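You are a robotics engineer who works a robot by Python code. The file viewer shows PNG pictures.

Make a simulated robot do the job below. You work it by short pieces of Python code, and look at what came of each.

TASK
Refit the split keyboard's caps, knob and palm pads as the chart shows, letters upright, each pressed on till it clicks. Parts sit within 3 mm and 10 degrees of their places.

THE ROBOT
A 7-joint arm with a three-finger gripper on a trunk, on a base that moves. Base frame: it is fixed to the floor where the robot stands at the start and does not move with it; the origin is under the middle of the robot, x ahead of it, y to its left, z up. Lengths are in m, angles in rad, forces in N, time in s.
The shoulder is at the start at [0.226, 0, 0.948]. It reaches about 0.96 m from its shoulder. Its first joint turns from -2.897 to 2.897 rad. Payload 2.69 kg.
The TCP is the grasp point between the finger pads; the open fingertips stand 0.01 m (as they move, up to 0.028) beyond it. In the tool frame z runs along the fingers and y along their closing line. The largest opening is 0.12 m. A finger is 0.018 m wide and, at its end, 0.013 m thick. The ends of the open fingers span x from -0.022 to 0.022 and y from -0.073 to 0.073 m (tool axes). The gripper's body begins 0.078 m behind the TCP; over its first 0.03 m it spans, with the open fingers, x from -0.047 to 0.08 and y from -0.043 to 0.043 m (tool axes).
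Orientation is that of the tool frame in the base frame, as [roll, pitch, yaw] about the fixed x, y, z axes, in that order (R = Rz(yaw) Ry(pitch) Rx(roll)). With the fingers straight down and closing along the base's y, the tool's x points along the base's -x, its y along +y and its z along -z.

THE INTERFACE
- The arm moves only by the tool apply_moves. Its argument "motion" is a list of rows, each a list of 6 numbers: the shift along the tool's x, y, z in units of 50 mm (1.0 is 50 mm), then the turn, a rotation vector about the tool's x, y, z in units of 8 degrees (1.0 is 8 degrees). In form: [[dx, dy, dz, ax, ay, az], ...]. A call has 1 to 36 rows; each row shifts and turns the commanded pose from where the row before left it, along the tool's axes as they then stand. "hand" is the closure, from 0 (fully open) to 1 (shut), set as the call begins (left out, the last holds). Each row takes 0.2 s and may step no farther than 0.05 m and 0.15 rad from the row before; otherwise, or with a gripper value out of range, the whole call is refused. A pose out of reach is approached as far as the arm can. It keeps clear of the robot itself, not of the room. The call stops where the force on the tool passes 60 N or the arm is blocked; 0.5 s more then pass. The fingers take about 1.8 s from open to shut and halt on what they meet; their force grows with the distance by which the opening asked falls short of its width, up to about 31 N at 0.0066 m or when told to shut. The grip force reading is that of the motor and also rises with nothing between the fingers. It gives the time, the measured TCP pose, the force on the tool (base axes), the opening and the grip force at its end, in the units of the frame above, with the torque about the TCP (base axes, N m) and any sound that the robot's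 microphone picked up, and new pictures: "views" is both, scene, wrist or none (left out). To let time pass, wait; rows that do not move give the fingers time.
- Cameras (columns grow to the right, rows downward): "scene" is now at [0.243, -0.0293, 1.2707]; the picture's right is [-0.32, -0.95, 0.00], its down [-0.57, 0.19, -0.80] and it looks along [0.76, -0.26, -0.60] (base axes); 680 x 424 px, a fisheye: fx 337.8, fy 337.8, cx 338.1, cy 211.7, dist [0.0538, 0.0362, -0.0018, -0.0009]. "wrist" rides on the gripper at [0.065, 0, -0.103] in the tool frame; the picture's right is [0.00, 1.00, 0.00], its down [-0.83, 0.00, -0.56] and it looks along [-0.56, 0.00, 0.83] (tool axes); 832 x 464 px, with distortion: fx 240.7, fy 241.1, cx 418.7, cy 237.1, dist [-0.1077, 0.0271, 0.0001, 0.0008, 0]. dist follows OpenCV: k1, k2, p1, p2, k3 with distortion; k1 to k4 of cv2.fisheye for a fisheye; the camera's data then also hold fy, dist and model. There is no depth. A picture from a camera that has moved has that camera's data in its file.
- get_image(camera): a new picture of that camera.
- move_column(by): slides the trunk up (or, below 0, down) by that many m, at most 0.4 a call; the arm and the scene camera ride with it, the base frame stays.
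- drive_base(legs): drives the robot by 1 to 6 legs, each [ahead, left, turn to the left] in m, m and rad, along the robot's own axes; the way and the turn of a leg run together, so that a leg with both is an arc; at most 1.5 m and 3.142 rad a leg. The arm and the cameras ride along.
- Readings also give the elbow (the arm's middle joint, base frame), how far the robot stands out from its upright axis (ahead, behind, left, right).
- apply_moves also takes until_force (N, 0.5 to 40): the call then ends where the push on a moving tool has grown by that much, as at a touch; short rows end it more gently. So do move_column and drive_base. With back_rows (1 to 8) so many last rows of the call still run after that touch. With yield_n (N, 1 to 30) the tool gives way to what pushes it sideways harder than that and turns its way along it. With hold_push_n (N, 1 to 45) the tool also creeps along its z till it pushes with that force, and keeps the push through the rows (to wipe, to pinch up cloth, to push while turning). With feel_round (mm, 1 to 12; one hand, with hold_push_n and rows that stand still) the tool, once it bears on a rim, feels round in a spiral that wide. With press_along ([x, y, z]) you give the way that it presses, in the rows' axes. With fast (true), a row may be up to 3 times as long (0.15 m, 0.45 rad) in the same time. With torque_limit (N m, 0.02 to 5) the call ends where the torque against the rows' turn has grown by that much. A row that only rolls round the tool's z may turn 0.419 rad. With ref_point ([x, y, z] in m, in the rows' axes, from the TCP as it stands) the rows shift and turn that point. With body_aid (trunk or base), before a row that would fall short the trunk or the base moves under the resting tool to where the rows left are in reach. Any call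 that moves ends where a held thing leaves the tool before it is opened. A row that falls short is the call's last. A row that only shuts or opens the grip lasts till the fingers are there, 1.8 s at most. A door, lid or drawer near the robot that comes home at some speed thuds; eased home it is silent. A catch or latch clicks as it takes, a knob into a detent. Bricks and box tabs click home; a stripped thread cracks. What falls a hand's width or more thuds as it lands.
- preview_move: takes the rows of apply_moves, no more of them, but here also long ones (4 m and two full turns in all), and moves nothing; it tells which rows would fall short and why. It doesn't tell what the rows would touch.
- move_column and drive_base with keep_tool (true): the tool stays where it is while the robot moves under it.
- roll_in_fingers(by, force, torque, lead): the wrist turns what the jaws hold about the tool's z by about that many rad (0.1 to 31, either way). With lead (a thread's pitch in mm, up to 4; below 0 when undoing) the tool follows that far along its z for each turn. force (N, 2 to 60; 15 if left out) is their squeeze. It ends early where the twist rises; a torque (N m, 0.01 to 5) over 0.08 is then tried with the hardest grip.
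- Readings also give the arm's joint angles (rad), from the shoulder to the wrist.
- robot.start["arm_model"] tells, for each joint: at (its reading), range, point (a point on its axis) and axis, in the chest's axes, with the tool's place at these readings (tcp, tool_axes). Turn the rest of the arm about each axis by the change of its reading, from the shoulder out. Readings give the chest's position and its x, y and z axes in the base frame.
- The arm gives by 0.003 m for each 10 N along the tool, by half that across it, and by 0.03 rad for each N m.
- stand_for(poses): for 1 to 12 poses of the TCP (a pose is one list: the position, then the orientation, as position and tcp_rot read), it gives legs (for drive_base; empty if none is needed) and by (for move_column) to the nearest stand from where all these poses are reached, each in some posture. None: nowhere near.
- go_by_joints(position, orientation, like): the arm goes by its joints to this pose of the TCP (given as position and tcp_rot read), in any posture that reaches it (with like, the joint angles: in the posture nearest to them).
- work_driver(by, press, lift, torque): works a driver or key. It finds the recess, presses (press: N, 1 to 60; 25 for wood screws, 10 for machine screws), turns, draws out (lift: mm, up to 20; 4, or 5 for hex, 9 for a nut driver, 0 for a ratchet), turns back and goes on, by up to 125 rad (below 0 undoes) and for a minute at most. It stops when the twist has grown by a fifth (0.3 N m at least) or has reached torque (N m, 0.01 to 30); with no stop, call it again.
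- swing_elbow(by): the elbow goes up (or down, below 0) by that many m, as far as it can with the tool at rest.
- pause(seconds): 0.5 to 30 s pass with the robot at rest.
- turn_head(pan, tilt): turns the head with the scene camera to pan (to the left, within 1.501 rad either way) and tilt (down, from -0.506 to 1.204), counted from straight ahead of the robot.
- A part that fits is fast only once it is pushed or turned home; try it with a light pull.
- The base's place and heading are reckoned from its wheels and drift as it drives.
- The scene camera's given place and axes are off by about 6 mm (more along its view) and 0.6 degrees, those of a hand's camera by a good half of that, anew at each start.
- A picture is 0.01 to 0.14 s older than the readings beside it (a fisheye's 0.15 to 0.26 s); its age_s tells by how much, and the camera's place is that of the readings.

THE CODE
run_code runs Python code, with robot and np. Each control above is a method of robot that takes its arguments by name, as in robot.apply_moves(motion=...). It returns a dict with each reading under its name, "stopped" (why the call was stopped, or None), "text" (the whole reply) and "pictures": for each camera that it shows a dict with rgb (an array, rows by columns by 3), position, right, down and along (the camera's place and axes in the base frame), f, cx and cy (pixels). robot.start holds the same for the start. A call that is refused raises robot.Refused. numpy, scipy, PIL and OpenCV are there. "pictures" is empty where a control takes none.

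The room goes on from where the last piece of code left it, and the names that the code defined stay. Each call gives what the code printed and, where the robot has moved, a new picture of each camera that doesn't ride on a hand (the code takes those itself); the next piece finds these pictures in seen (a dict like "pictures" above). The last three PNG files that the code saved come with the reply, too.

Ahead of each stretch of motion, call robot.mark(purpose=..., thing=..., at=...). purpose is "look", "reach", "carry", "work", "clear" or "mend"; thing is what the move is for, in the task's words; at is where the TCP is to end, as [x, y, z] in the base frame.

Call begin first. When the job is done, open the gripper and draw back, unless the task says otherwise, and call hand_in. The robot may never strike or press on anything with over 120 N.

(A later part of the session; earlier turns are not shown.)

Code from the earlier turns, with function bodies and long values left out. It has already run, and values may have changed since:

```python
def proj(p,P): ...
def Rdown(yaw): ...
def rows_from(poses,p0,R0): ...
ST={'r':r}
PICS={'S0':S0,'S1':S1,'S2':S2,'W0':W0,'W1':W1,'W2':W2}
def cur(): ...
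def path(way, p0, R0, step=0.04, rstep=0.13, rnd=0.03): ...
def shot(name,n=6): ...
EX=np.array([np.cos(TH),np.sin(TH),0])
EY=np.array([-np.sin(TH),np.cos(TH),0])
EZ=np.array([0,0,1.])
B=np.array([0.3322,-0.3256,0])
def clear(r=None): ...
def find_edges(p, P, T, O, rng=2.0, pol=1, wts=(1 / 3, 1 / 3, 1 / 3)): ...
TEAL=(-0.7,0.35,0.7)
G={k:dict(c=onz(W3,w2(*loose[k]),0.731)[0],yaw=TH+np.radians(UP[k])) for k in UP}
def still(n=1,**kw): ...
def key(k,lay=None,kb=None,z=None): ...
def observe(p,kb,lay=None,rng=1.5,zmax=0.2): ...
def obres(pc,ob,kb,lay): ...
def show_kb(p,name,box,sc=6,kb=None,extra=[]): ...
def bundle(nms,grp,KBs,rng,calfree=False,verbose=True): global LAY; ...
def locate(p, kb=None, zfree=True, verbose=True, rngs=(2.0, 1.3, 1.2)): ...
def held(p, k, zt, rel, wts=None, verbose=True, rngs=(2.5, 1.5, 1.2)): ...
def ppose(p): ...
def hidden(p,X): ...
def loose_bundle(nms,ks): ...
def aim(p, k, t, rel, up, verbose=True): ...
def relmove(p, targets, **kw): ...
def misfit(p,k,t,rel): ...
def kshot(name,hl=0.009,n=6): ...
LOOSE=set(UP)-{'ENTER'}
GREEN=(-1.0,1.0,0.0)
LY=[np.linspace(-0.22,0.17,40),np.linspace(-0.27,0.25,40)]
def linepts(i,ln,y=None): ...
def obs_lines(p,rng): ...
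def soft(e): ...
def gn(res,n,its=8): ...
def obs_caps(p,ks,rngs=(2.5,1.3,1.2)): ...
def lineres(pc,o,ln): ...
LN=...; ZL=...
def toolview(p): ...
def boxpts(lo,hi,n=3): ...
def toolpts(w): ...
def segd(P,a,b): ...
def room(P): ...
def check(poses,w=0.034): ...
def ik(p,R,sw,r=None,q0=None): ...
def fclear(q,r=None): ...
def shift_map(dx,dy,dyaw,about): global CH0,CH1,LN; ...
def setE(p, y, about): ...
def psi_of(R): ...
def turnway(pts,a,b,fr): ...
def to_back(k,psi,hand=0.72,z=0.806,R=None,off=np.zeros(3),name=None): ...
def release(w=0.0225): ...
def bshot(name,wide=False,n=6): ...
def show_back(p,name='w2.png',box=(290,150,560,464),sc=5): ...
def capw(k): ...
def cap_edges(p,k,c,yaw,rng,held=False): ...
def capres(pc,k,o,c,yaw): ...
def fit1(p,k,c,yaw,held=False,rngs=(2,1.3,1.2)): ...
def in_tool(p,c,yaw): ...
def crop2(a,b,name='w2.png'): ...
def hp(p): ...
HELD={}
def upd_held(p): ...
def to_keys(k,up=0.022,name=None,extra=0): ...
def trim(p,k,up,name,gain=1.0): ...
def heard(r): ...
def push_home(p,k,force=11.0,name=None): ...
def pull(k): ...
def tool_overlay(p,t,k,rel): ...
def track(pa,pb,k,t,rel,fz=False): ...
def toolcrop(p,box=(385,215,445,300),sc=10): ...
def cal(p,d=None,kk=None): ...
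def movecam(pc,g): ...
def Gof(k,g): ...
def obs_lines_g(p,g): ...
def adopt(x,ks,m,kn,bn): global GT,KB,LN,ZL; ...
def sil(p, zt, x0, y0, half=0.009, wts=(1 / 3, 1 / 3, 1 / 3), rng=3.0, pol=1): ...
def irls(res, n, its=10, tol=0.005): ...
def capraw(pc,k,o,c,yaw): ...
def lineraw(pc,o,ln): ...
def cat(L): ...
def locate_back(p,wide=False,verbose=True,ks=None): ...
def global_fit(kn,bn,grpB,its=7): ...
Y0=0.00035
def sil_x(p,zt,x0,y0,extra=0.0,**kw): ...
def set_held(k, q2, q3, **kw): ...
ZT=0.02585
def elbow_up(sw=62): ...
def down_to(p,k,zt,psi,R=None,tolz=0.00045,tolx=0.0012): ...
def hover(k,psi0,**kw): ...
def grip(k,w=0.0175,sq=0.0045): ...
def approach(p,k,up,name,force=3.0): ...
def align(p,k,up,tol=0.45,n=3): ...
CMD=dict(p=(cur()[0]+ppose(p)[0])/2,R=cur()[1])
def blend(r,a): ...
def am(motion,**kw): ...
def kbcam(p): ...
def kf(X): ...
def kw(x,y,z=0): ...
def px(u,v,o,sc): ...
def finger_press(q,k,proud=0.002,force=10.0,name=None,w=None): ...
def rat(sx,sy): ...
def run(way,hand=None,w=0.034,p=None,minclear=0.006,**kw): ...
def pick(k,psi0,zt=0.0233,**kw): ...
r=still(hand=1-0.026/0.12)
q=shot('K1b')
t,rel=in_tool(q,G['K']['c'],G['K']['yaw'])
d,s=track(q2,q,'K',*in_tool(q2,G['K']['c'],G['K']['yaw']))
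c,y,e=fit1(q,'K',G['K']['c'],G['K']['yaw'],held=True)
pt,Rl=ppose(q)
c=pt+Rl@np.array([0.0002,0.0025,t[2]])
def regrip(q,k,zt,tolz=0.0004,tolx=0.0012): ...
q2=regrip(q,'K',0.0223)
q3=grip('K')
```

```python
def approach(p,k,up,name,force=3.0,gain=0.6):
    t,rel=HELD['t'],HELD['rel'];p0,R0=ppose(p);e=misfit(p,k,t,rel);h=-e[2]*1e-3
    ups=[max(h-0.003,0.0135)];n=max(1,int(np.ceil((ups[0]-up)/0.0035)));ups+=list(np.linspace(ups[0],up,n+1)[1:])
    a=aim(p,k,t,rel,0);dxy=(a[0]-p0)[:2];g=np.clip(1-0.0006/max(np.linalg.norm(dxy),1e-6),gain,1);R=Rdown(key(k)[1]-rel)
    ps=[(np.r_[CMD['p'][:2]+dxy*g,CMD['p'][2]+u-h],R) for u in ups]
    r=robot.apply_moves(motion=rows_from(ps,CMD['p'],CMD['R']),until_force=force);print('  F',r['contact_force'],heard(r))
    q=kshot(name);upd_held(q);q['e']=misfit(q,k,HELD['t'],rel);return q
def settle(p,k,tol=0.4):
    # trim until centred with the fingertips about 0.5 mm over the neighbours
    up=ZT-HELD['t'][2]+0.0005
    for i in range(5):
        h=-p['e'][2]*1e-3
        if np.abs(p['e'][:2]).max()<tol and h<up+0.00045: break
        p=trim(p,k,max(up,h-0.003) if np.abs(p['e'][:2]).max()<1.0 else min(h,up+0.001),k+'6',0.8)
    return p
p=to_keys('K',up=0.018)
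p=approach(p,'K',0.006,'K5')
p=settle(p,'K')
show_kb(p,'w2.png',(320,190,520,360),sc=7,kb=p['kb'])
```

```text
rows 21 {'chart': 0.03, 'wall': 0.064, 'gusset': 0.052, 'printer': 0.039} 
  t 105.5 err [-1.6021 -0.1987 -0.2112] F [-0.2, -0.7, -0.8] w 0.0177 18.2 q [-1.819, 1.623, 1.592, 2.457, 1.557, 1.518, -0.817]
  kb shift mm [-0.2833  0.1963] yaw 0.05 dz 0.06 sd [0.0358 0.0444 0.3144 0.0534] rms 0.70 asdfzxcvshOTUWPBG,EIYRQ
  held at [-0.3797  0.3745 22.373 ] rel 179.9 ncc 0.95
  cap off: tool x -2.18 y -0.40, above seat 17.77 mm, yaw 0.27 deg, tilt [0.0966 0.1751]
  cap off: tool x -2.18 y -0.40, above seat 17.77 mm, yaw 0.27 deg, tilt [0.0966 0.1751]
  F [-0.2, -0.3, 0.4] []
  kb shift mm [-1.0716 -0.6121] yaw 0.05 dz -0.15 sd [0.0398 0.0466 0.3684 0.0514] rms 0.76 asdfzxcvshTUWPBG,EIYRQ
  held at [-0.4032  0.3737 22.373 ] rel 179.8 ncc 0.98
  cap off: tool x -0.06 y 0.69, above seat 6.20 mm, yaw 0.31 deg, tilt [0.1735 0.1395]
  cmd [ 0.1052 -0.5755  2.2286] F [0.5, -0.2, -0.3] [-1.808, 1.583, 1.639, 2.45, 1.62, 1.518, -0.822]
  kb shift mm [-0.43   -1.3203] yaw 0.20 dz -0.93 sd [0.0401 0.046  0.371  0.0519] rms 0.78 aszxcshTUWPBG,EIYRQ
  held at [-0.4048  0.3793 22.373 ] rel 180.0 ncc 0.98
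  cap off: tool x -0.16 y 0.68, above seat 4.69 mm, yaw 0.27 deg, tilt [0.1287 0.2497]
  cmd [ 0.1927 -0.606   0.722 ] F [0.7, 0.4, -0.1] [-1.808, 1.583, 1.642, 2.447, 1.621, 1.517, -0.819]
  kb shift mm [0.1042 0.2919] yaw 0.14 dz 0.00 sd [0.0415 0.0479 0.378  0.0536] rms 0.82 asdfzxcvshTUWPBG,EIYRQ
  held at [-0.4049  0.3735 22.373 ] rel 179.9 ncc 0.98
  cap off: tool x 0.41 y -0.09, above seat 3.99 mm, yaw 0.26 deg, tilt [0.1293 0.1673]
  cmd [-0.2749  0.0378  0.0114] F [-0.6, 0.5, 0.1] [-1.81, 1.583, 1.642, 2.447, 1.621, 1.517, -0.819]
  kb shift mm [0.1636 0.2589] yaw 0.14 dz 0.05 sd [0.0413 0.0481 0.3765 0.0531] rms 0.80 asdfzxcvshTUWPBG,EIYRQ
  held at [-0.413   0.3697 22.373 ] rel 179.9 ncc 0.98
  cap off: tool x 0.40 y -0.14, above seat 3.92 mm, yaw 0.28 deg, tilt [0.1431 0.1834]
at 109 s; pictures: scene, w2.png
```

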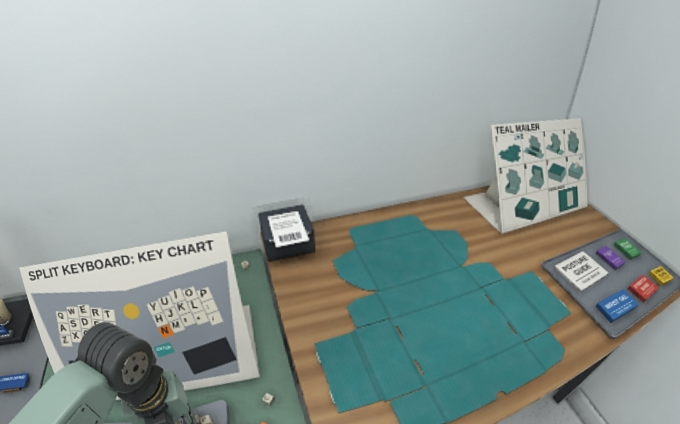

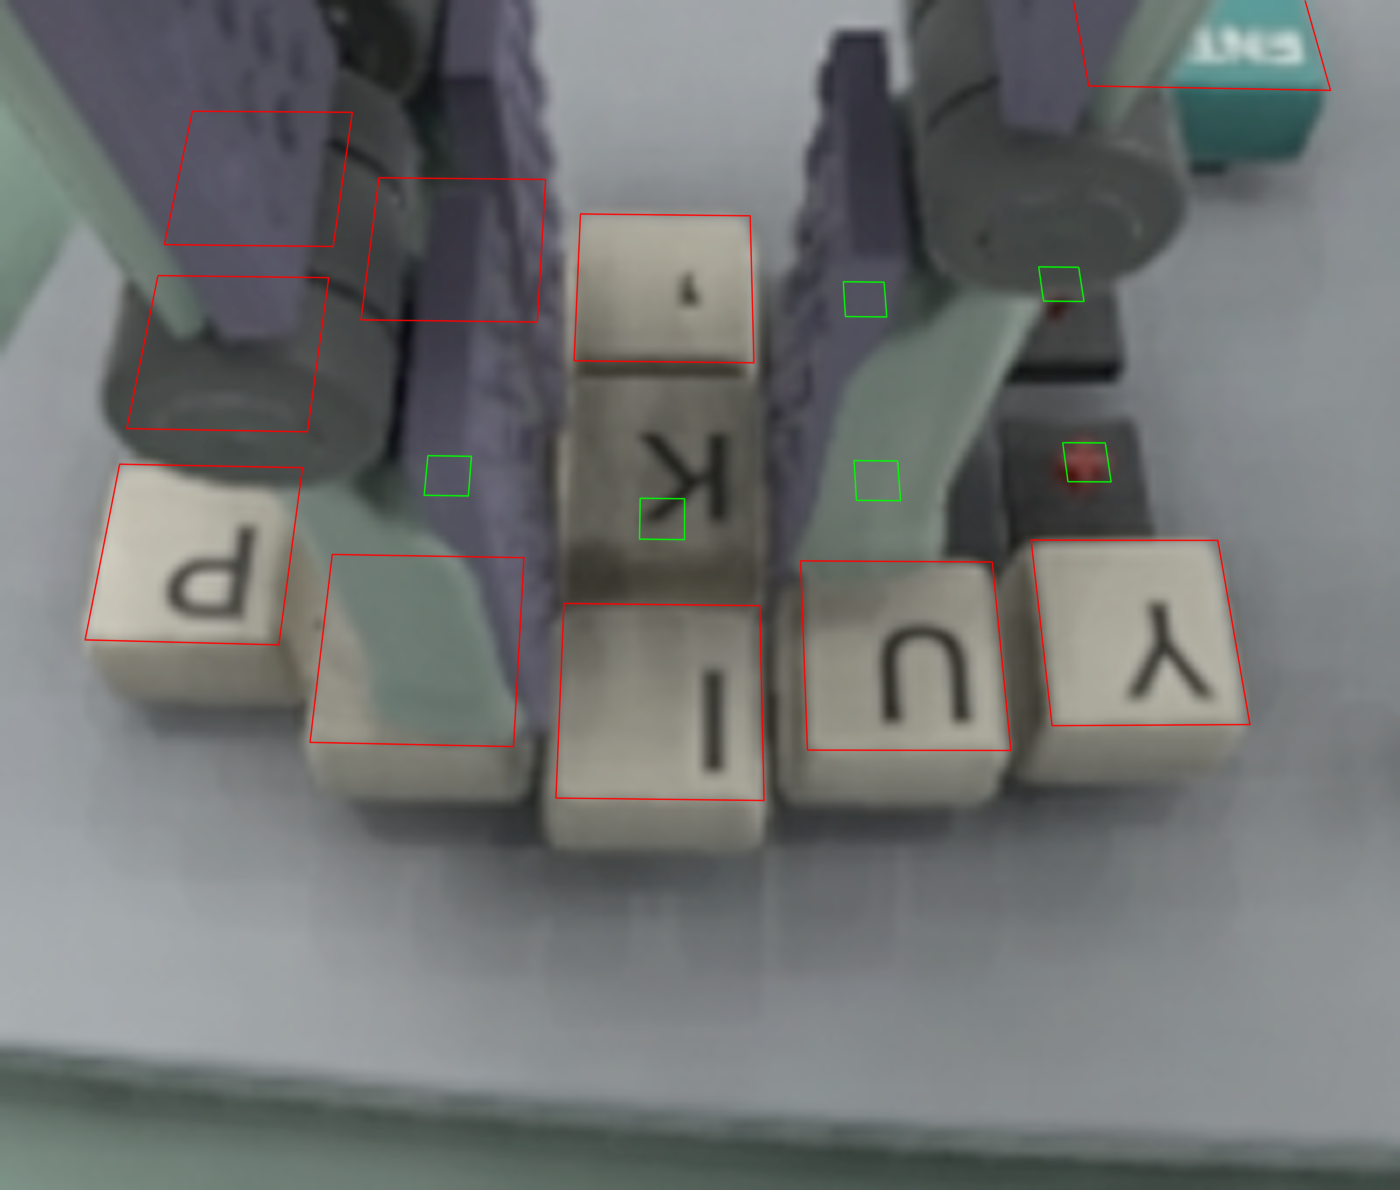

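```python
def let_down(p,k):
    r=release(0.022);q=kshot(k+'7');d,s=track(p,q,k,HELD['t'],HELD['rel'])
    tc=cal(toolview(q))['position'];t=HELD['t']+np.r_[d[:2],0];c,y=key(k,None,q['kb']);seat=in_tool(q,c+EZ*q['dz'],y)[0]
    t=tc+(t-tc)*(seat[2]-0.0018-tc[2])/(t[2]-tc[2]);e=(t-seat)*1e3
    print('  if resting 1.8 proud: off',e[:2],'turned %.1f ncc %.2f'%(np.degrees(d[2]),s));crop2(p,q)
    return q,bool(np.abs(e[:2]).max()<0.9 and s>0.85 and abs(d[2])<0.07)
q,ok=let_down(p,'K');print(ok)
```

```text
kb shift mm [0.0791 0.2419] yaw 0.13 dz 0.17 sd [0.0401 0.0458 0.3803 0.0505] rms 0.81 asdfzxcvsTUWPBG,EIYRQ
  if resting 1.8 proud: off [0.5255 0.4543] turned -0.4 ncc 0.92
True
at 109 s; pictures: scene, w2.png
```

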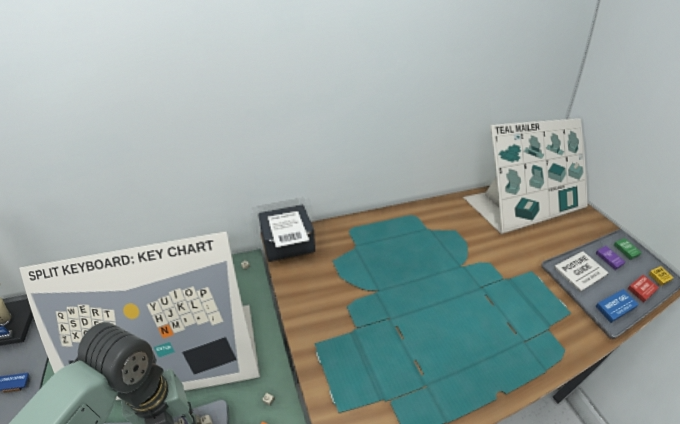

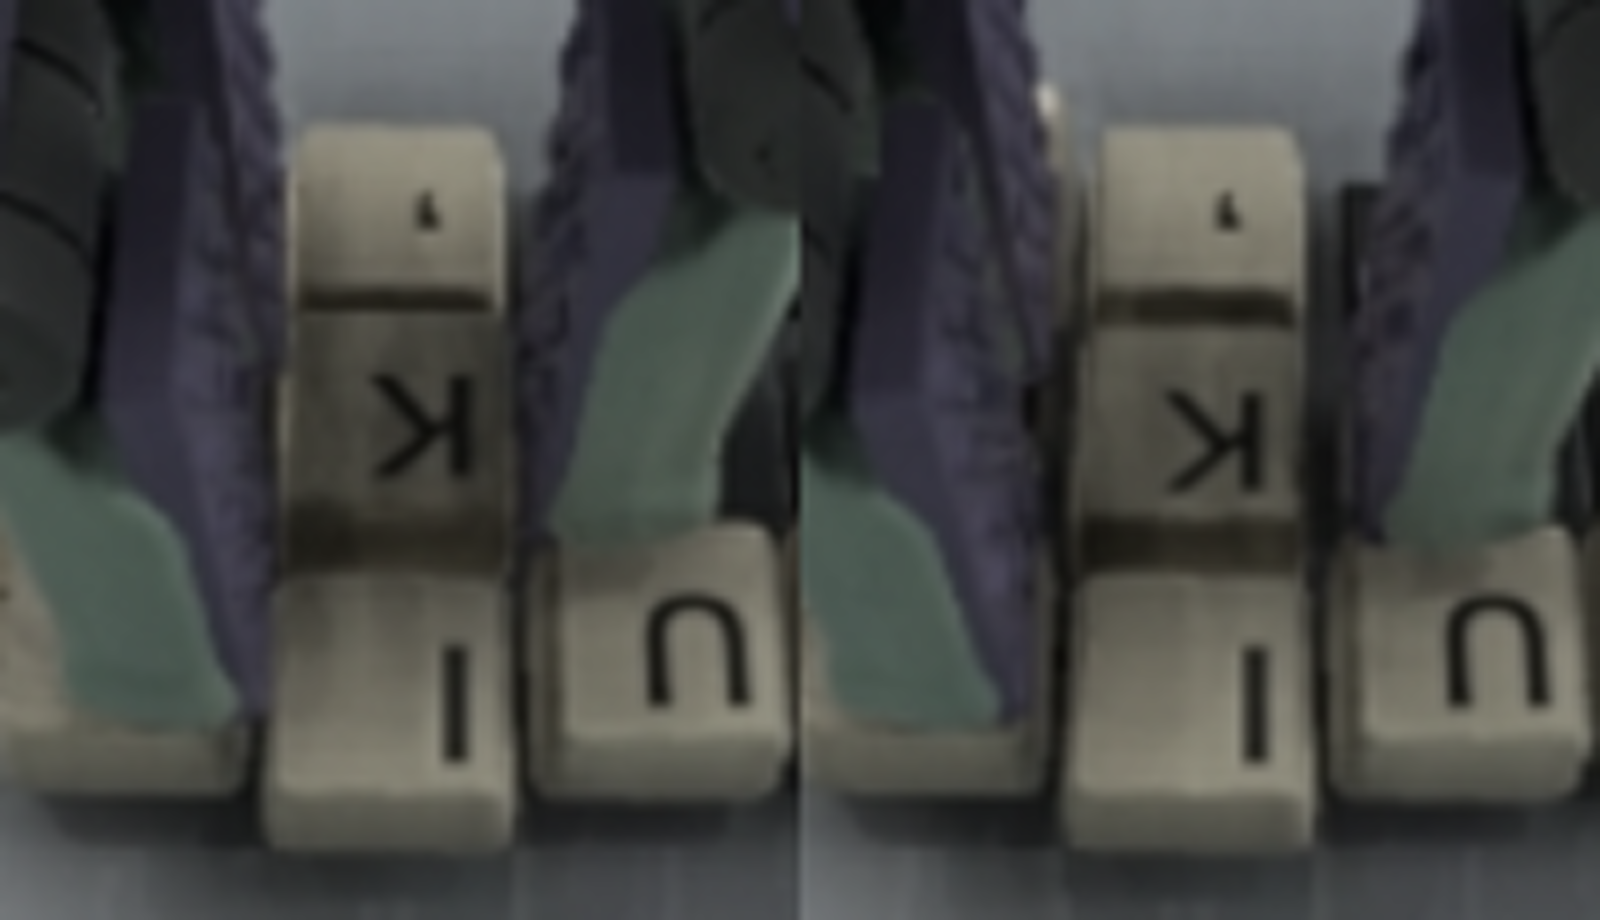

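```python
p,ok=finger_press(q,'K');print(ok)
```

```text
>>> heard: snap
STOPPED stopped in row 10: the force on the tool changed by as much as was asked; the commanded pose now lies on the row's line, as far along as the tool got
  F [0.6, -0.1, -0.5] [0.01, 0.0, -0.02] ['heard: snap', 'stopped in row 10:']
  kb shift mm [-0.4432 -0.5477] yaw 0.05 dz 0.16 sd [0.0345 0.0416 0.3195 0.043 ] rms 0.84 aszxcshlOTUWBG.,EIYRQ
  tip over seat [-0.107  -0.6463  0.6252]
True
at 112 s; pictures: scene
```

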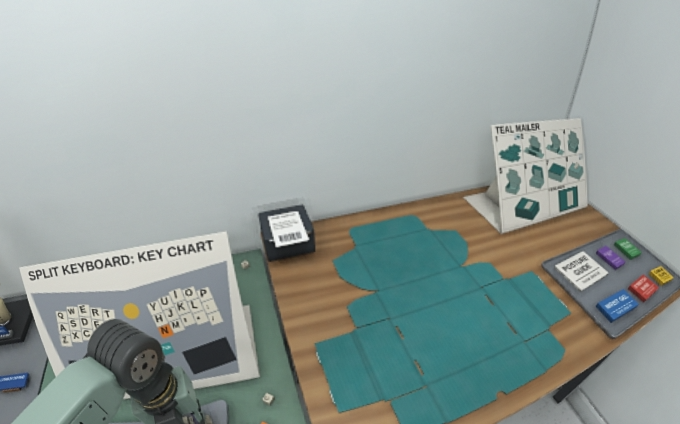

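```python
def pick(k,psi0,zt=0.0223,off=np.zeros(3),**kw):
    p,psi=hover(k,psi0,off=off)
    q2=down_to(p,k,zt,psi,**kw);q3=grip(k);set_held(k,q2,q3);crop2(q2,q3);return q2,q3
p,psi=hover('S',300,off=-EX*0.003)
show_back(p,box=(150,100,690,464),sc=3)
```

```text
rows 22 {'chart': 0.026, 'wall': 0.01, 'gusset': 0.046, 'printer': 0.038} 
  t 116.9 err [ 0.8016 -1.3542  0.9   ] F [-0.4, 0.0, -0.1] w 0.0262 0.1 q [-0.469, 1.707, 1.826, 0.948, 1.312, 1.449, -2.552]
  tf tcp [ 0.9021 -0.2456  0.8069] elbow [ 0.5645 -0.1195  1.079 ] wrist [ 0.9014 -0.2466  1.0434] forearm axis to chart edge 0.082
  elbow up 0.080 swivel 59.5  []
  back corr [ 0.8 -0.5  0.4 -0.1 -0.3  0.2] sd [0.14 0.13 0.24] rms 1.04 SS [3, 10]
  cap in tool (array([-0.0007,  0.0038,  0.0744]), np.float64(-3.135571094970789))
at 118 s; pictures: scene, w2.png
```

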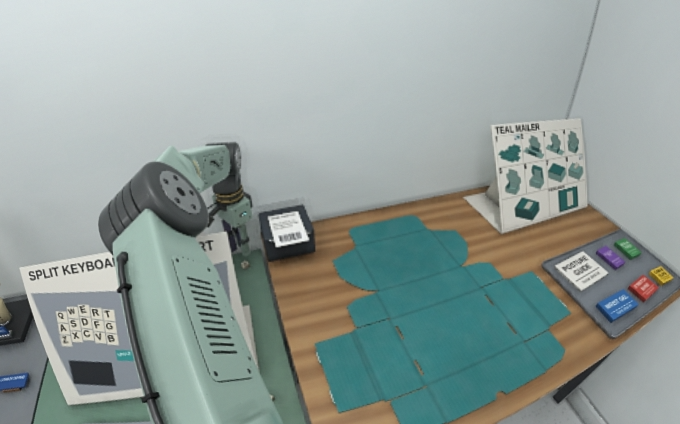

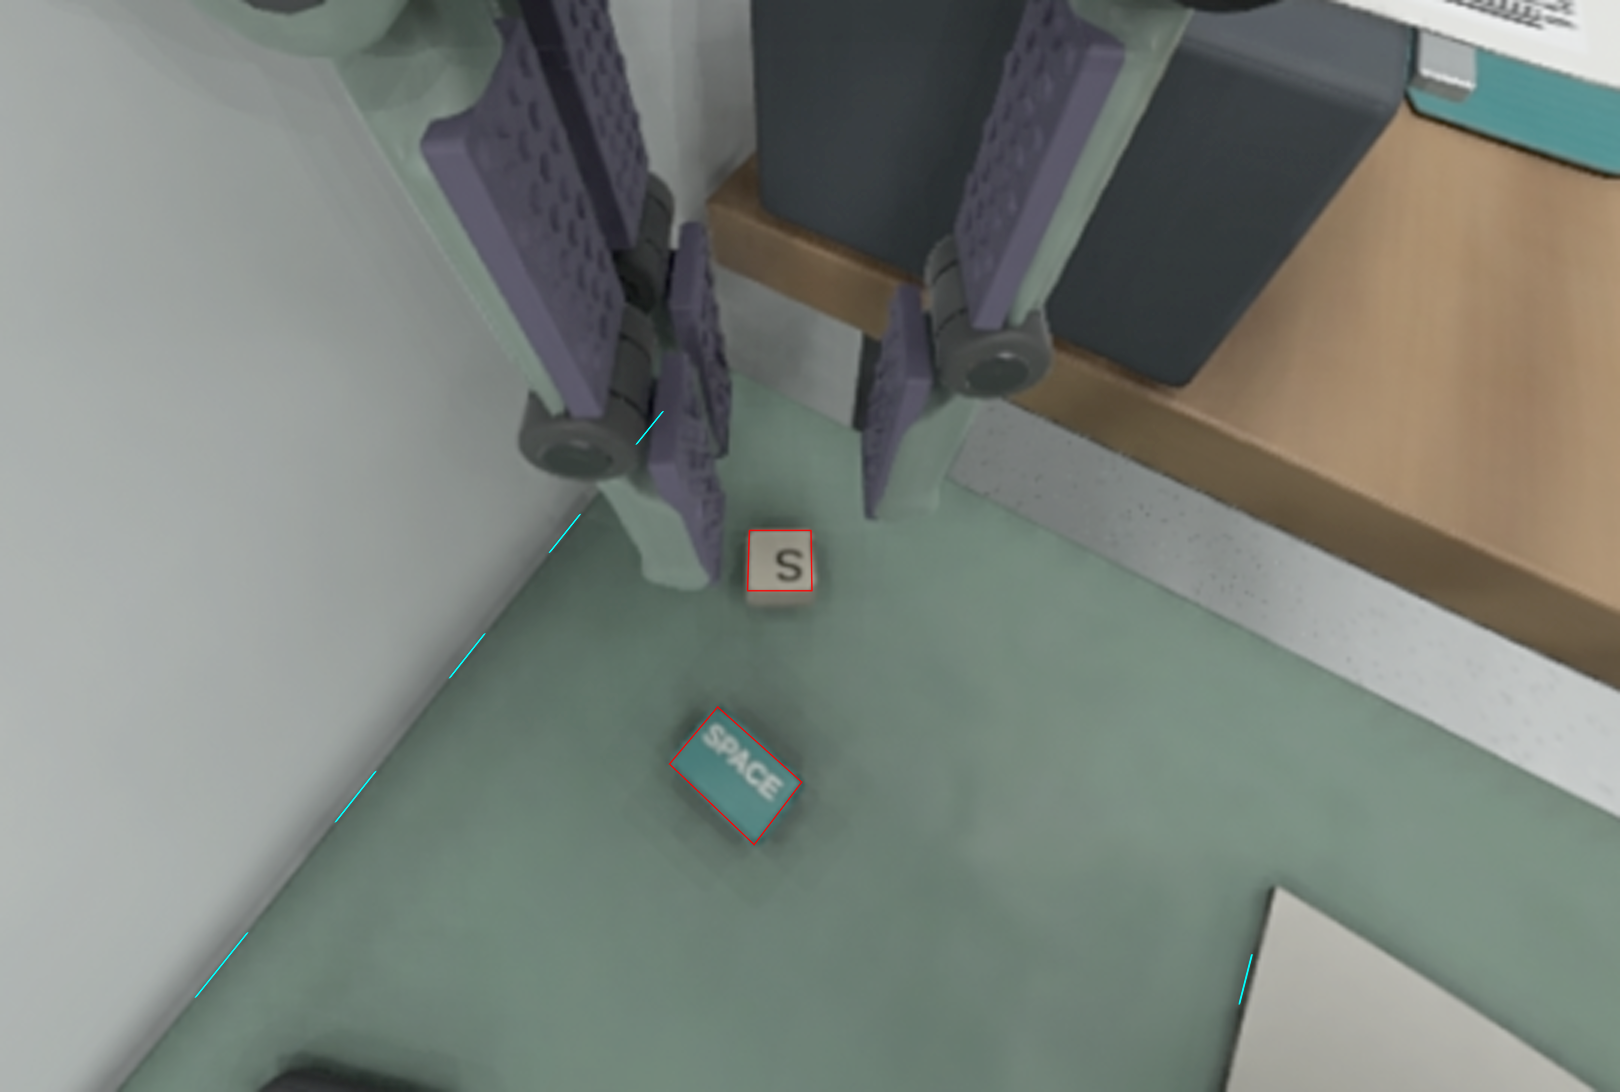

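```python
LN=np.vstack([LN[:2],[-0.2985,0.0,0.721],[0.275,0.0,0.721]]);LY=LY[:2]+[np.linspace(0.70,0.945,30),np.linspace(0.70,0.945,30)]
NL=[0,1,2]
def linepts(i,ln,y=None):
    y=LY[i] if y is None else y
    if i>=2: return B+y[:,None]*EX+(ln[0]+ln[1]*(y-0.85))[:,None]*EY+ln[2]*EZ
    return B+(ln[0]+ln[1]*y)[:,None]*EX+y[:,None]*EY+ln[2]*EZ
def obs_lines(p,rng):
    out=[]
    for i in range(4):
        P=linepts(i,LN[i]);T=np.tile(EY if i<2 else EX,(len(P),1));O=np.tile([-EX,EX,-EY,EY][i],(len(P),1))
        pc=cal(p);v=P-pc['position'];ok=((v@pc['along'])/np.linalg.norm(v,axis=1)>0.55)&(i in NL)
        ok&=~(hidden(p,P+O*.003)|hidden(p,P-O*.003))
        m,n,st=find_edges(p,P,T,O,rng,1,GREEN);ok&=st>2.0
        out.append((m,n,ok))
    return out
def lineraw(pc,o,ln,which=range(4)): return [(((proj(pc,linepts(i,ln[i])[o[i][2]])-o[i][0][o[i][2]])*o[i][1][o[i][2]]).sum(1)/0.45,np.ones(o[i][2].sum())) for i in which if o[i][2].any()]
def fit_line(i,ps):
    for rng in (6,3,1.5):
        OL=[obs_lines(x,rng) for x in ps]
        def res(y):
            ln=LN.copy();ln[i]+=y*1e-3;return (np.r_[y[:2]/30,(ln[i,2]-LN[1,2])/0.0005],)+cat(sum([lineraw(cal(x),o,ln,[i]) for x,o in zip(ps,OL)],[]))
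        y,sd,rms=irls(res,3);LN[i]+=y*1e-3
    print(LN[i],sd,rms,[(int(o[i][2].sum()),np.round(np.median(lineraw(cal(x),o,LN,[i])[0][0])*.45,2)) for x,o in zip(ps,OL) if o[i][2].any()])
fit_line(2,[PICS[n] for n in ('B1','B2','G1','G2','K1','K2','S1')])
locate_back(p)
q2=down_to(p,'S',0.0222,psi)
```

```text
[-0.2931 -0.0113  0.7215] [0.2031 0.8023 0.2852] 0.7327587591423834 [(8, np.float64(-0.16)), (9, np.float64(0.04)), (3, np.float64(0.2)), (14, np.float64(0.36)), (14, np.float64(-0.14)), (26, np.float64(-0.05))]
  back corr [ 0.9 -0.5  0.3  0.1 -0.1  0.3] sd [0.13 0.13 0.2 ] rms 0.90 SS [3, 10, 26, 0]
  forearm will be 0.077 off
  tf tcp [ 0.9048 -0.2426  0.7544] elbow [ 0.5723 -0.1584  1.1076] wrist [ 0.9043 -0.2421  0.9907] forearm axis to chart edge 0.074
  swivel 47.1 F [-0.2, 0.1, -0.3] []
  back corr [-1.1 -0.6  1.   0.6 -0.2 -0.6] sd [0.1  0.12 0.15] rms 0.91 SS [1, 8, 19, 0]
  cap in tool [-0.3535  0.9683 21.9968] rel 179.8
at 120 s; pictures: scene
```

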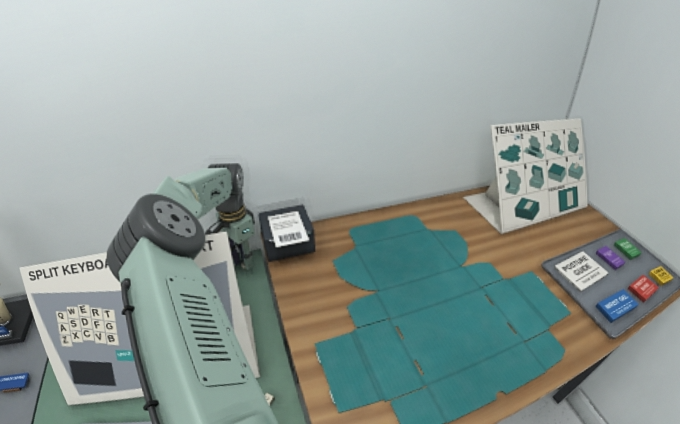

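```python
q3=grip('S');set_held('S',q2,q3);crop2(q2,q3,'w.png')
assert ST['r']['grip_width']>0.017
p=to_keys('S',up=0.018)
p=approach(p,'S',0.0062,'S5')
p=settle(p,'S',0.45)
show_kb(p,'w2.png',(250,170,560,400),sc=5,kb=p['kb'])
```

```text
grip 0.0175 21.2 [0.0, -0.1, -0.4] ['mean force: [0.23, 0.2, -0.18]']
  back corr [-0.5  0.7 -0.8 -0.5 -0.2  2.2] sd [0.14 0.19 0.18] rms 0.77 S [1, 8, 20, 0]
  held z 22.18, x by outline [-0.1337 -0.5049] by map+letter -0.17 ncc 0.98
  rows 25 {'chart': 0.029, 'wall': 0.009, 'gusset': 0.087, 'printer': 0.032} 
  t 125.8 err [-2.1987 -0.2819  0.6834] F [-0.8, -0.8, 0.7] w 0.0175 20.5 q [-1.965, 1.518, 1.552, 2.063, 1.613, 1.611, 0.082]
  kb shift mm [-1.0064  0.0992] yaw 0.08 dz 0.37 sd [0.028  0.0463 0.3081 0.0427] rms 0.63 hjnmOKTUWPG.,EI/;YRQ
  held at [-0.116   0.3796 22.1784] rel 179.9 ncc 0.99
  cap off: tool x -1.03 y 0.06, above seat 17.89 mm, yaw -0.24 deg, tilt [0.1152 0.1198]
  cap off: tool x -1.03 y 0.06, above seat 17.89 mm, yaw -0.24 deg, tilt [0.1152 0.1198]
  F [0.3, -0.6, 0.9] []
  kb shift mm [ 0.0118 -0.8545] yaw 0.18 dz -0.28 sd [0.03   0.0475 0.3361 0.0407] rms 0.66 hjnmOKTUWPG.,EI/;YRQ
  held at [-0.1127  0.3689 22.1784] rel 180.0 ncc 0.98
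  cap off: tool x 0.72 y 0.14, above seat 6.25 mm, yaw -0.20 deg, tilt [0.1091 0.1364]
  cmd [-0.5473 -0.1496  2.0819] F [0.1, 0.1, 0.4] [-1.962, 1.503, 1.581, 2.059, 1.639, 1.593, 0.079]
  kb shift mm [0.1293 0.0131] yaw 0.10 dz -0.57 sd [0.0298 0.0486 0.3299 0.0407] rms 0.71 hjnmOKTUWPG.,EI/;YRQ
  held at [-0.1172  0.3693 22.1784] rel 179.9 ncc 0.98
  cap off: tool x 0.73 y 0.06, above seat 4.16 mm, yaw -0.20 deg, tilt [0.1847 0.1648]
  cmd [-0.5289 -0.1002 -0.0145] F [-0.6, 1.0, -0.6] [-1.963, 1.503, 1.581, 2.059, 1.639, 1.592, 0.08]
  kb shift mm [-0.5942 -1.7351] yaw 0.18 dz 0.13 sd [0.0292 0.0475 0.3292 0.0401] rms 0.74 hjnmOKTUWPG.,EI/;YRQ
  held at [-0.1109  0.3756 22.1784] rel 180.1 ncc 0.98
  cap off: tool x -0.20 y -0.14, above seat 4.14 mm, yaw -0.20 deg, tilt [0.1988 0.1602]
at 128 s; pictures: scene, w.png, w2.png
```

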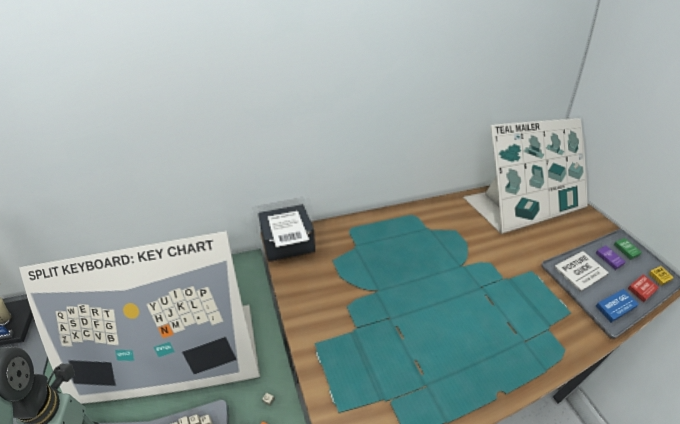

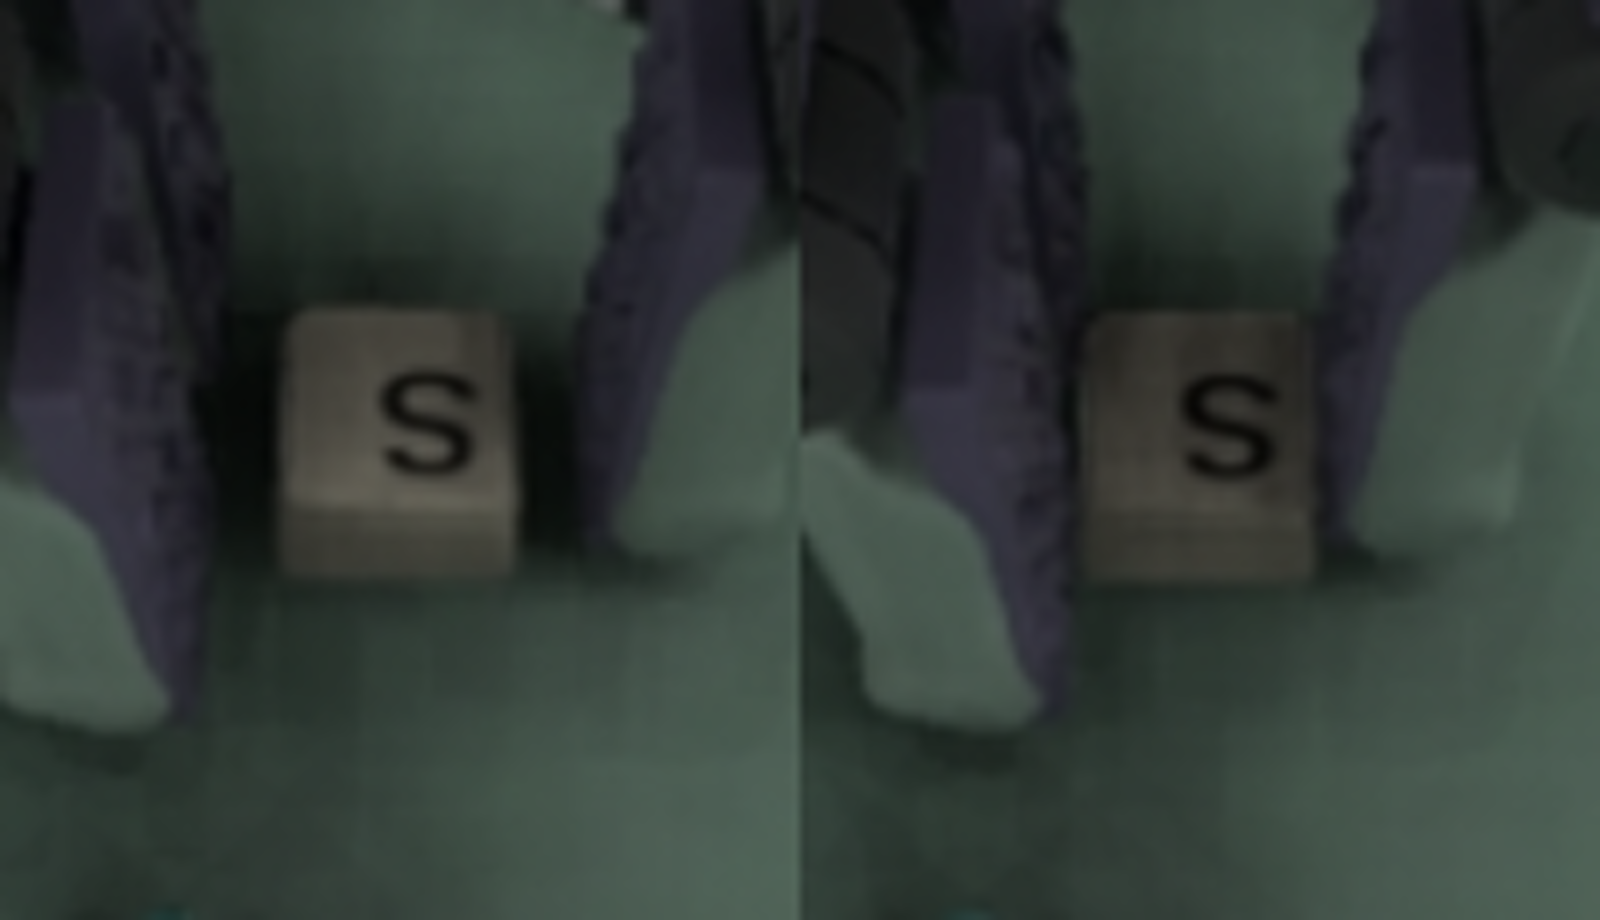

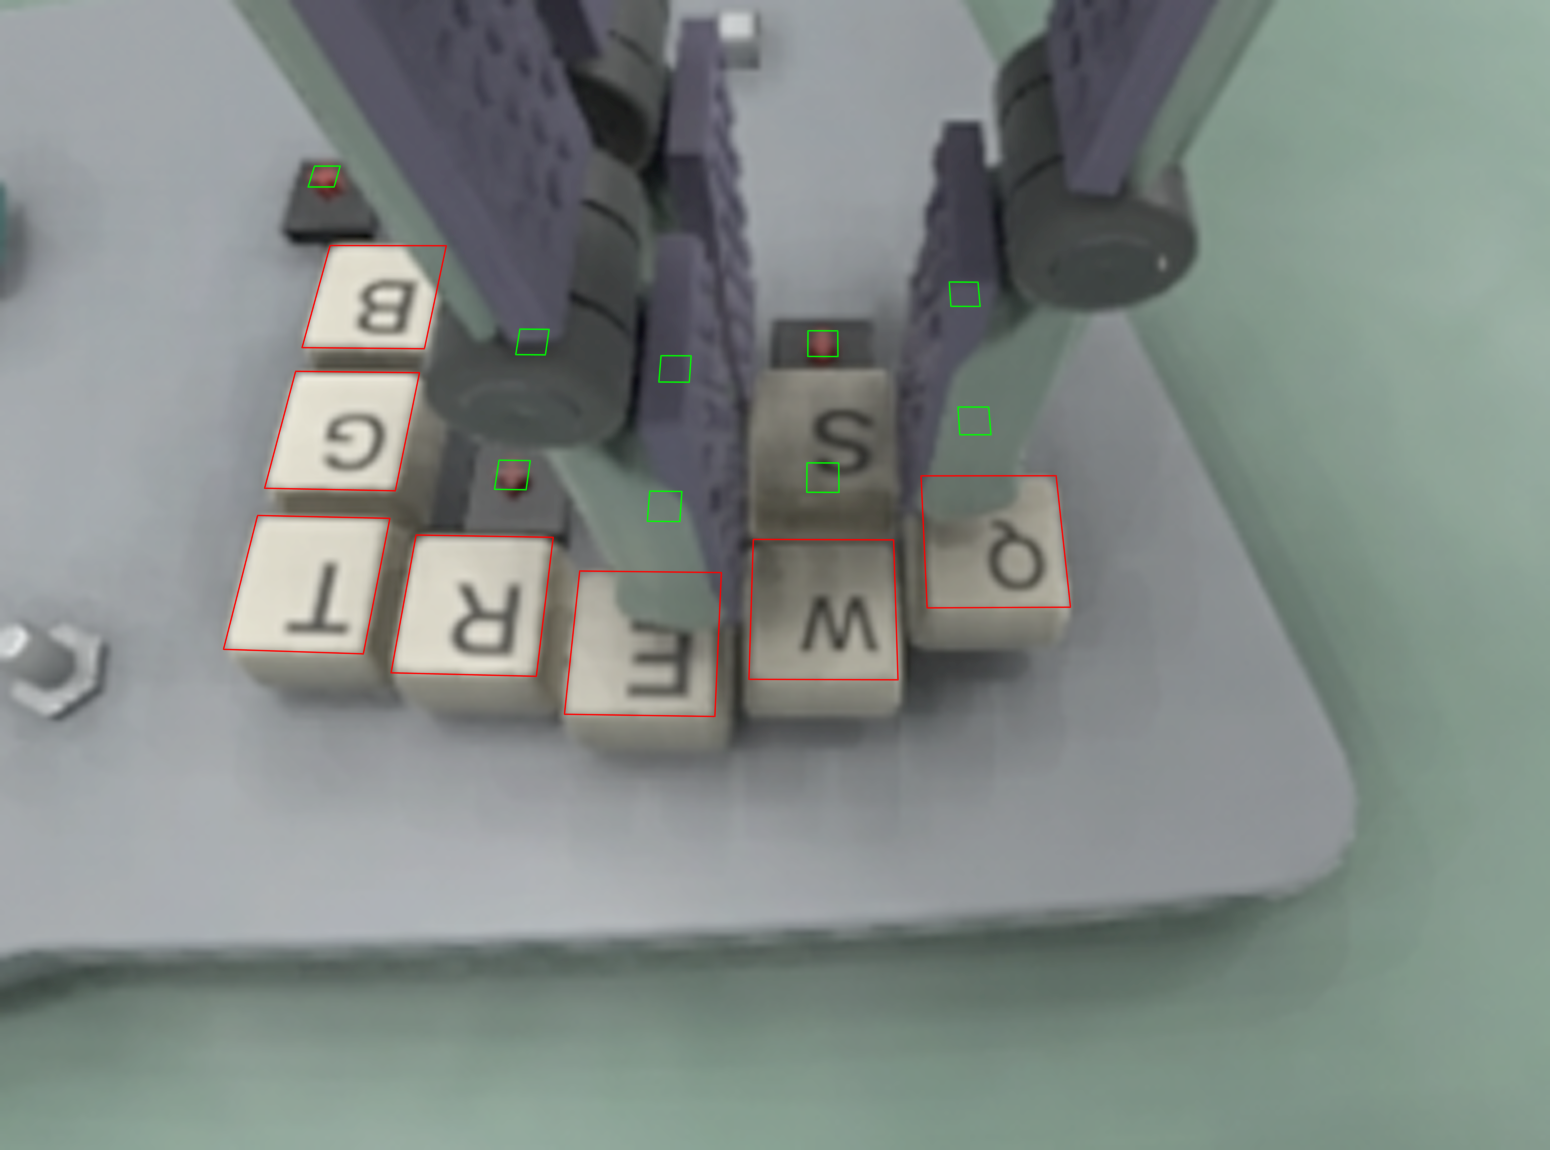

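```python
q,ok=let_down(p,'S');print(ok)
if ok: p,ok=finger_press(q,'S');print(ok)
```

```text
kb shift mm [-0.4799 -1.6396] yaw 0.17 dz 0.05 sd [0.0294 0.0487 0.3277 0.041 ] rms 0.72 hjnmOKTUWPG.,EI/;YRQ
  if resting 1.8 proud: off [0.5876 0.0185] turned -1.1 ncc 0.94
True
  >>> heard: snap
  F [-0.8, -0.5, 8.6] [0.14, 0.01, -0.01] ['heard: snap']
  kb shift mm [-0.5743 -2.2171] yaw 0.14 dz 0.26 sd [0.0266 0.0399 0.2837 0.0361] rms 0.74 dchjlnmOKTUWP.,I/E;YRQ
  tip over seat [-0.6496 -0.7232 -0.5178]
True
at 131 s; pictures: scene, w2.png
```

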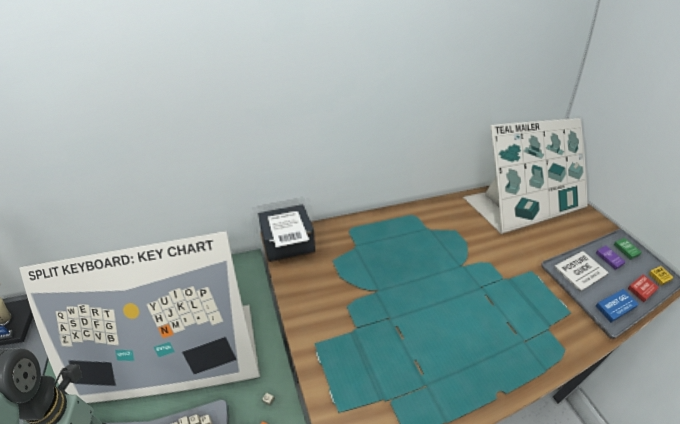

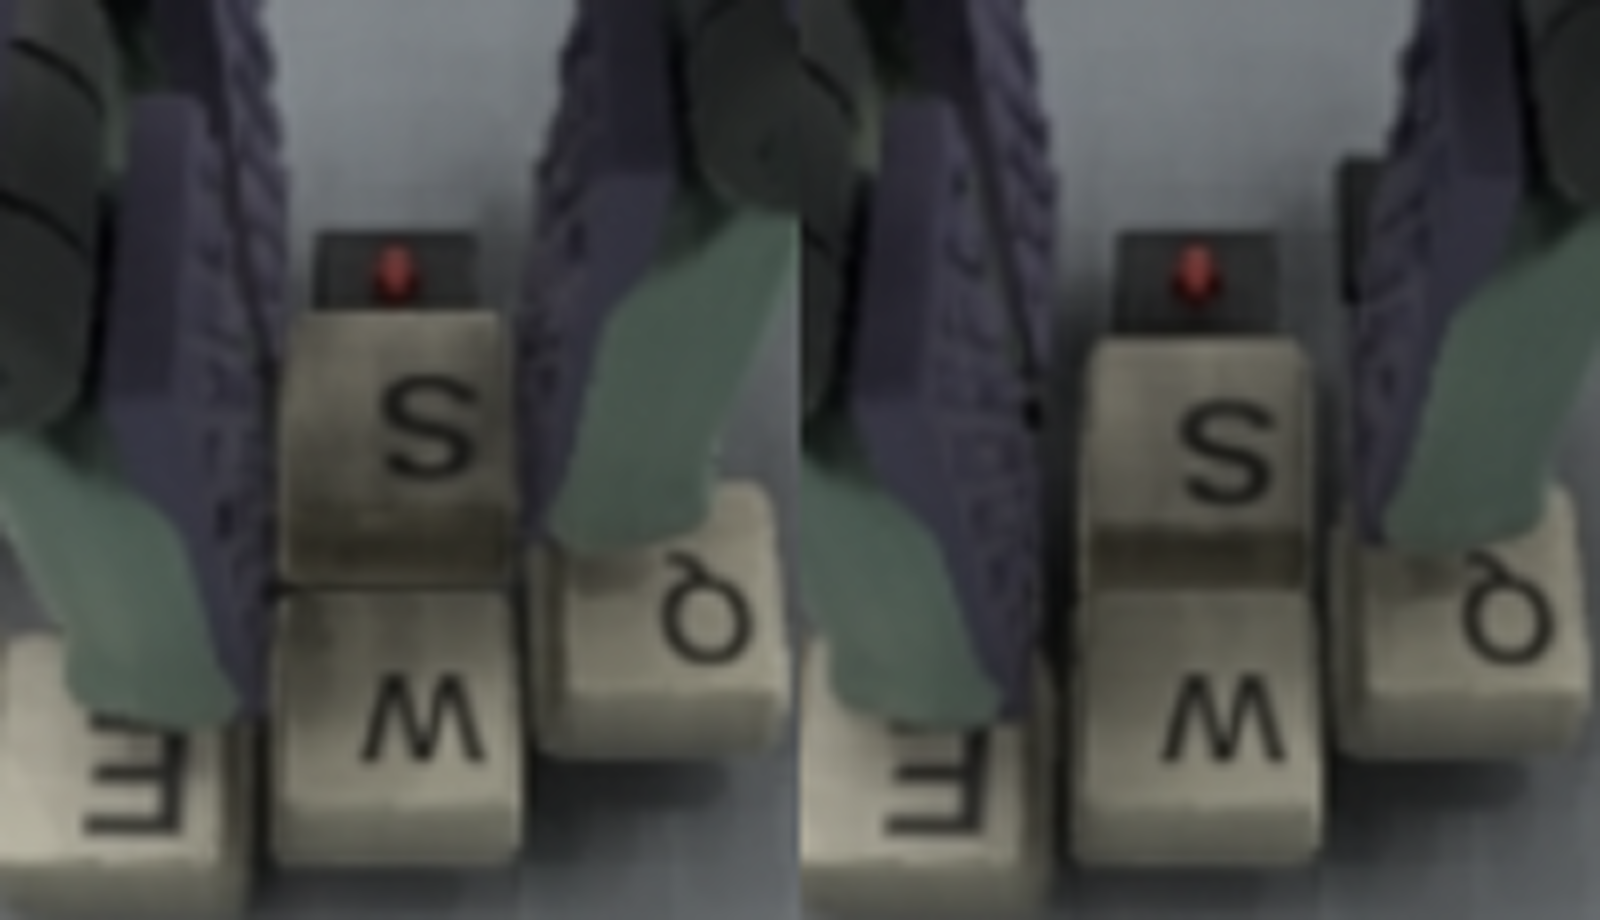

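```python
p,psi=hover('SPACE',80,hand=1-0.036/0.12,name='thumb cap SPACE')
q2=down_to(p,'SPACE',0.0205,psi,tolz=0.0012,tolx=0.0018)
q3=grip('SPACE',0.0265);set_held('SPACE',q2,q3,wts=TEAL);crop2(q2,q3)
```

```text
rows 22 {'chart': 0.026, 'wall': 0.024, 'gusset': 0.087, 'printer': 0.048} 
  t 135.7 err [-3.0566 -0.523   1.1   ] F [-0.5, 0.5, 0.3] w 0.0361 0.1 q [-0.604, 1.609, 1.623, 1.035, 1.51, 1.55, 1.293]
  tf tcp [ 0.885  -0.1963  0.8071] elbow [ 0.5474 -0.0755  1.0492] wrist [ 0.8881 -0.1969  1.0422] forearm axis to chart edge 0.063
  elbow up 0.126 swivel 54.7  []
  back corr [ 0.1  0.8  0.  -0.1 -0.1  0.4] sd [0.19 0.14 0.2 ] rms 0.78 S [8, 8, 13, 0]
  cap in tool (array([-0.0005, -0.0012,  0.074 ]), np.float64(-3.137987235923795))
  forearm will be 0.070 off
  tf tcp [ 0.8894 -0.196   0.7541] elbow [ 0.5586 -0.1163  1.1112] wrist [ 0.8897 -0.1951  0.9886] forearm axis to chart edge 0.068
  swivel 43.4 F [0.2, 0.5, -0.3] []
  back corr [ 0.4 -1.4  1.1 -0.1 -0.  -0.5] sd [0.15 0.14 0.14] rms 0.88 S [9, 6, 3, 0]
  cap in tool [ 0.4497  1.884  20.6027] rel 179.8
  grip 0.0273 18.4 [-0.1, -0.8, -0.1] ['mean force: [-0.33, -0.26, -0.09]']
  back corr [ 0.5 -1.3  1.2 -0.  -0.  -0.5] sd [0.15 0.16 0.14] rms 0.65  [10, 7, 3, 0]
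  held z 20.42, x by outline [ 0.7258 -0.7382] by map+letter 0.66 ncc 0.95
at 140 s; pictures: scene, w2.png
```

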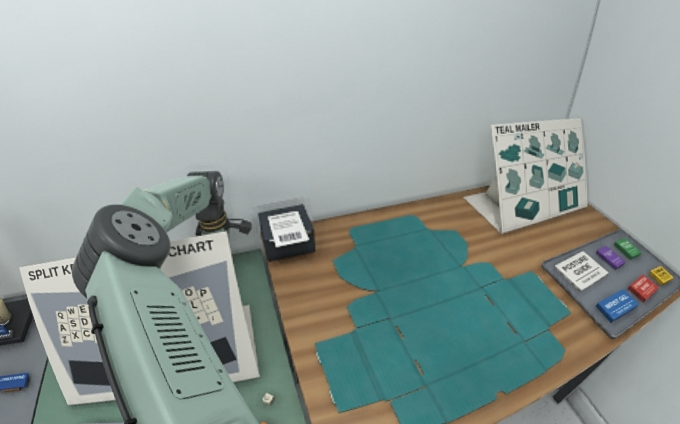

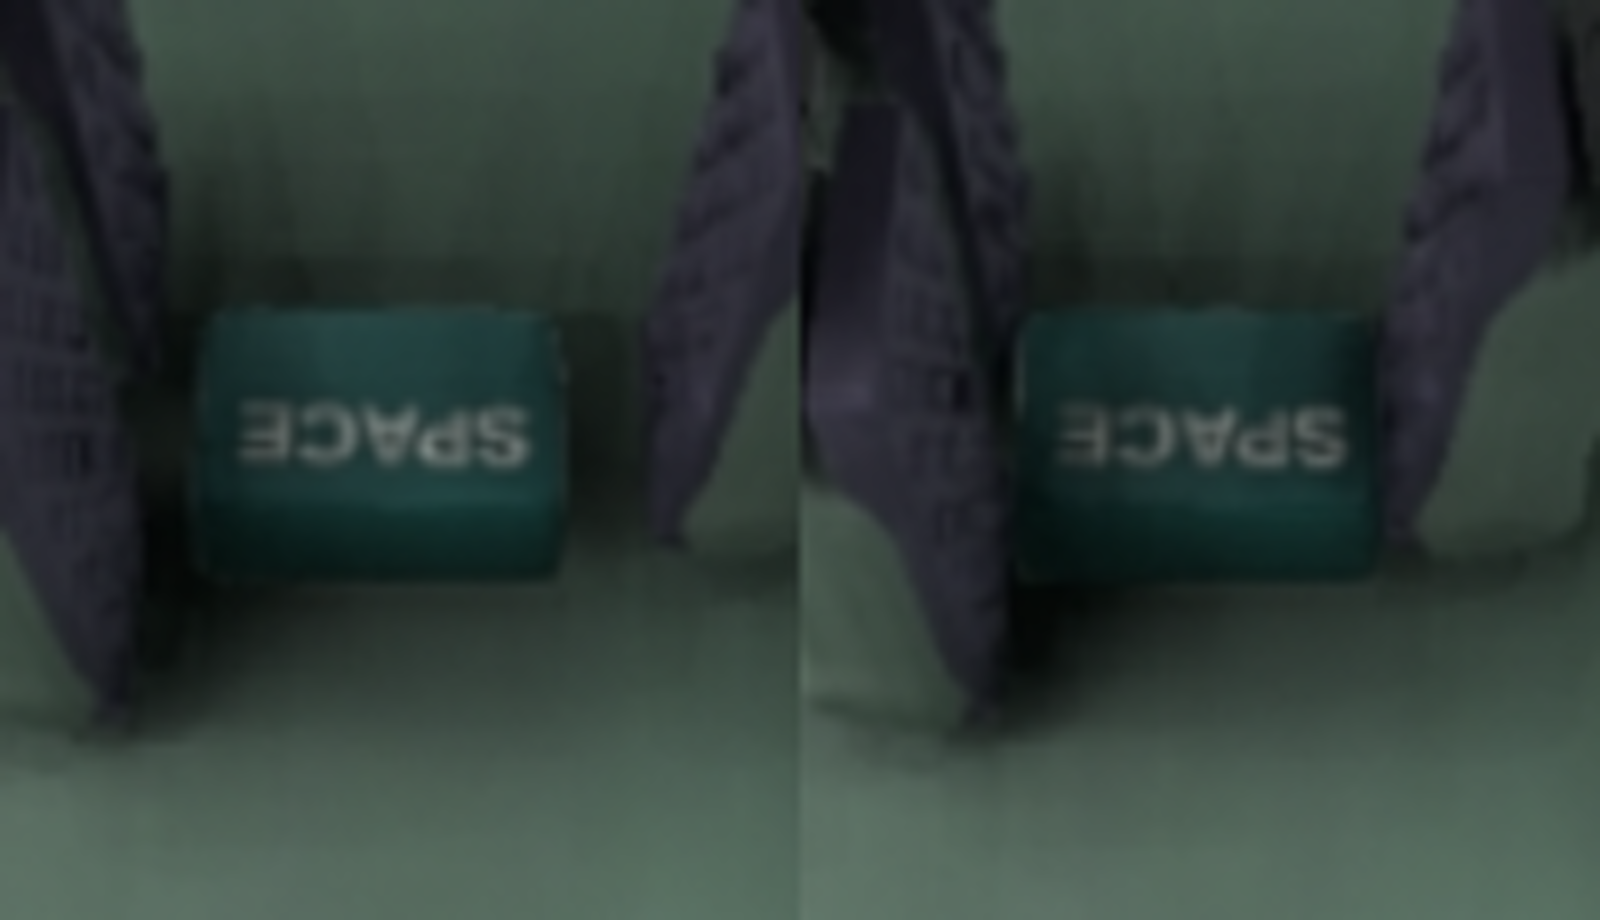

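```python
p=to_keys('SPACE',up=0.018,name='thumb cap SPACE')
p=approach(p,'SPACE',0.0055,'SPACE5')
p=align(p,'SPACE',0.0048,0.55)
assert np.abs(p['e'][:2]).max()<0.7
p,ok=push_home(p,'SPACE',11.0,name='thumb cap SPACE');print(ok)
show_kb(p,'w2.png',(250,170,560,464),sc=5,kb=p['kb'])
```

```text
rows 24 {'chart': 0.03, 'wall': 0.026, 'gusset': 0.087, 'printer': 0.04} would fall short: row 23 (row 23: the arm would meet the robot's body; short by 0.025 m and 0.035 rad; another posture of the arm reaches the last pose; with body_aid the robot looks for a place from which the rows are in reach)
Traceback (most recent call last):
  File "code78", line 2, in <module>
    p=to_keys('SPACE',up=0.018,name='thumb cap SPACE')
  File "code44", line 35, in to_keys
    run(way,w=0.02);PSI['v']=psi
    ~~~^^^^^^^^^^^^
  File "code67", line 6, in run
    assert 'every row' in t and min(ck.values())>=minclear and len(rw)<=36
           ^^^^^^^^^^^^^^^^^^^^^^^^^^^^^^^^^^^^^^^^^^^^^^^^^^^^^^^^^^^^^^^
AssertionError
at 140 s; pictures: scene
```

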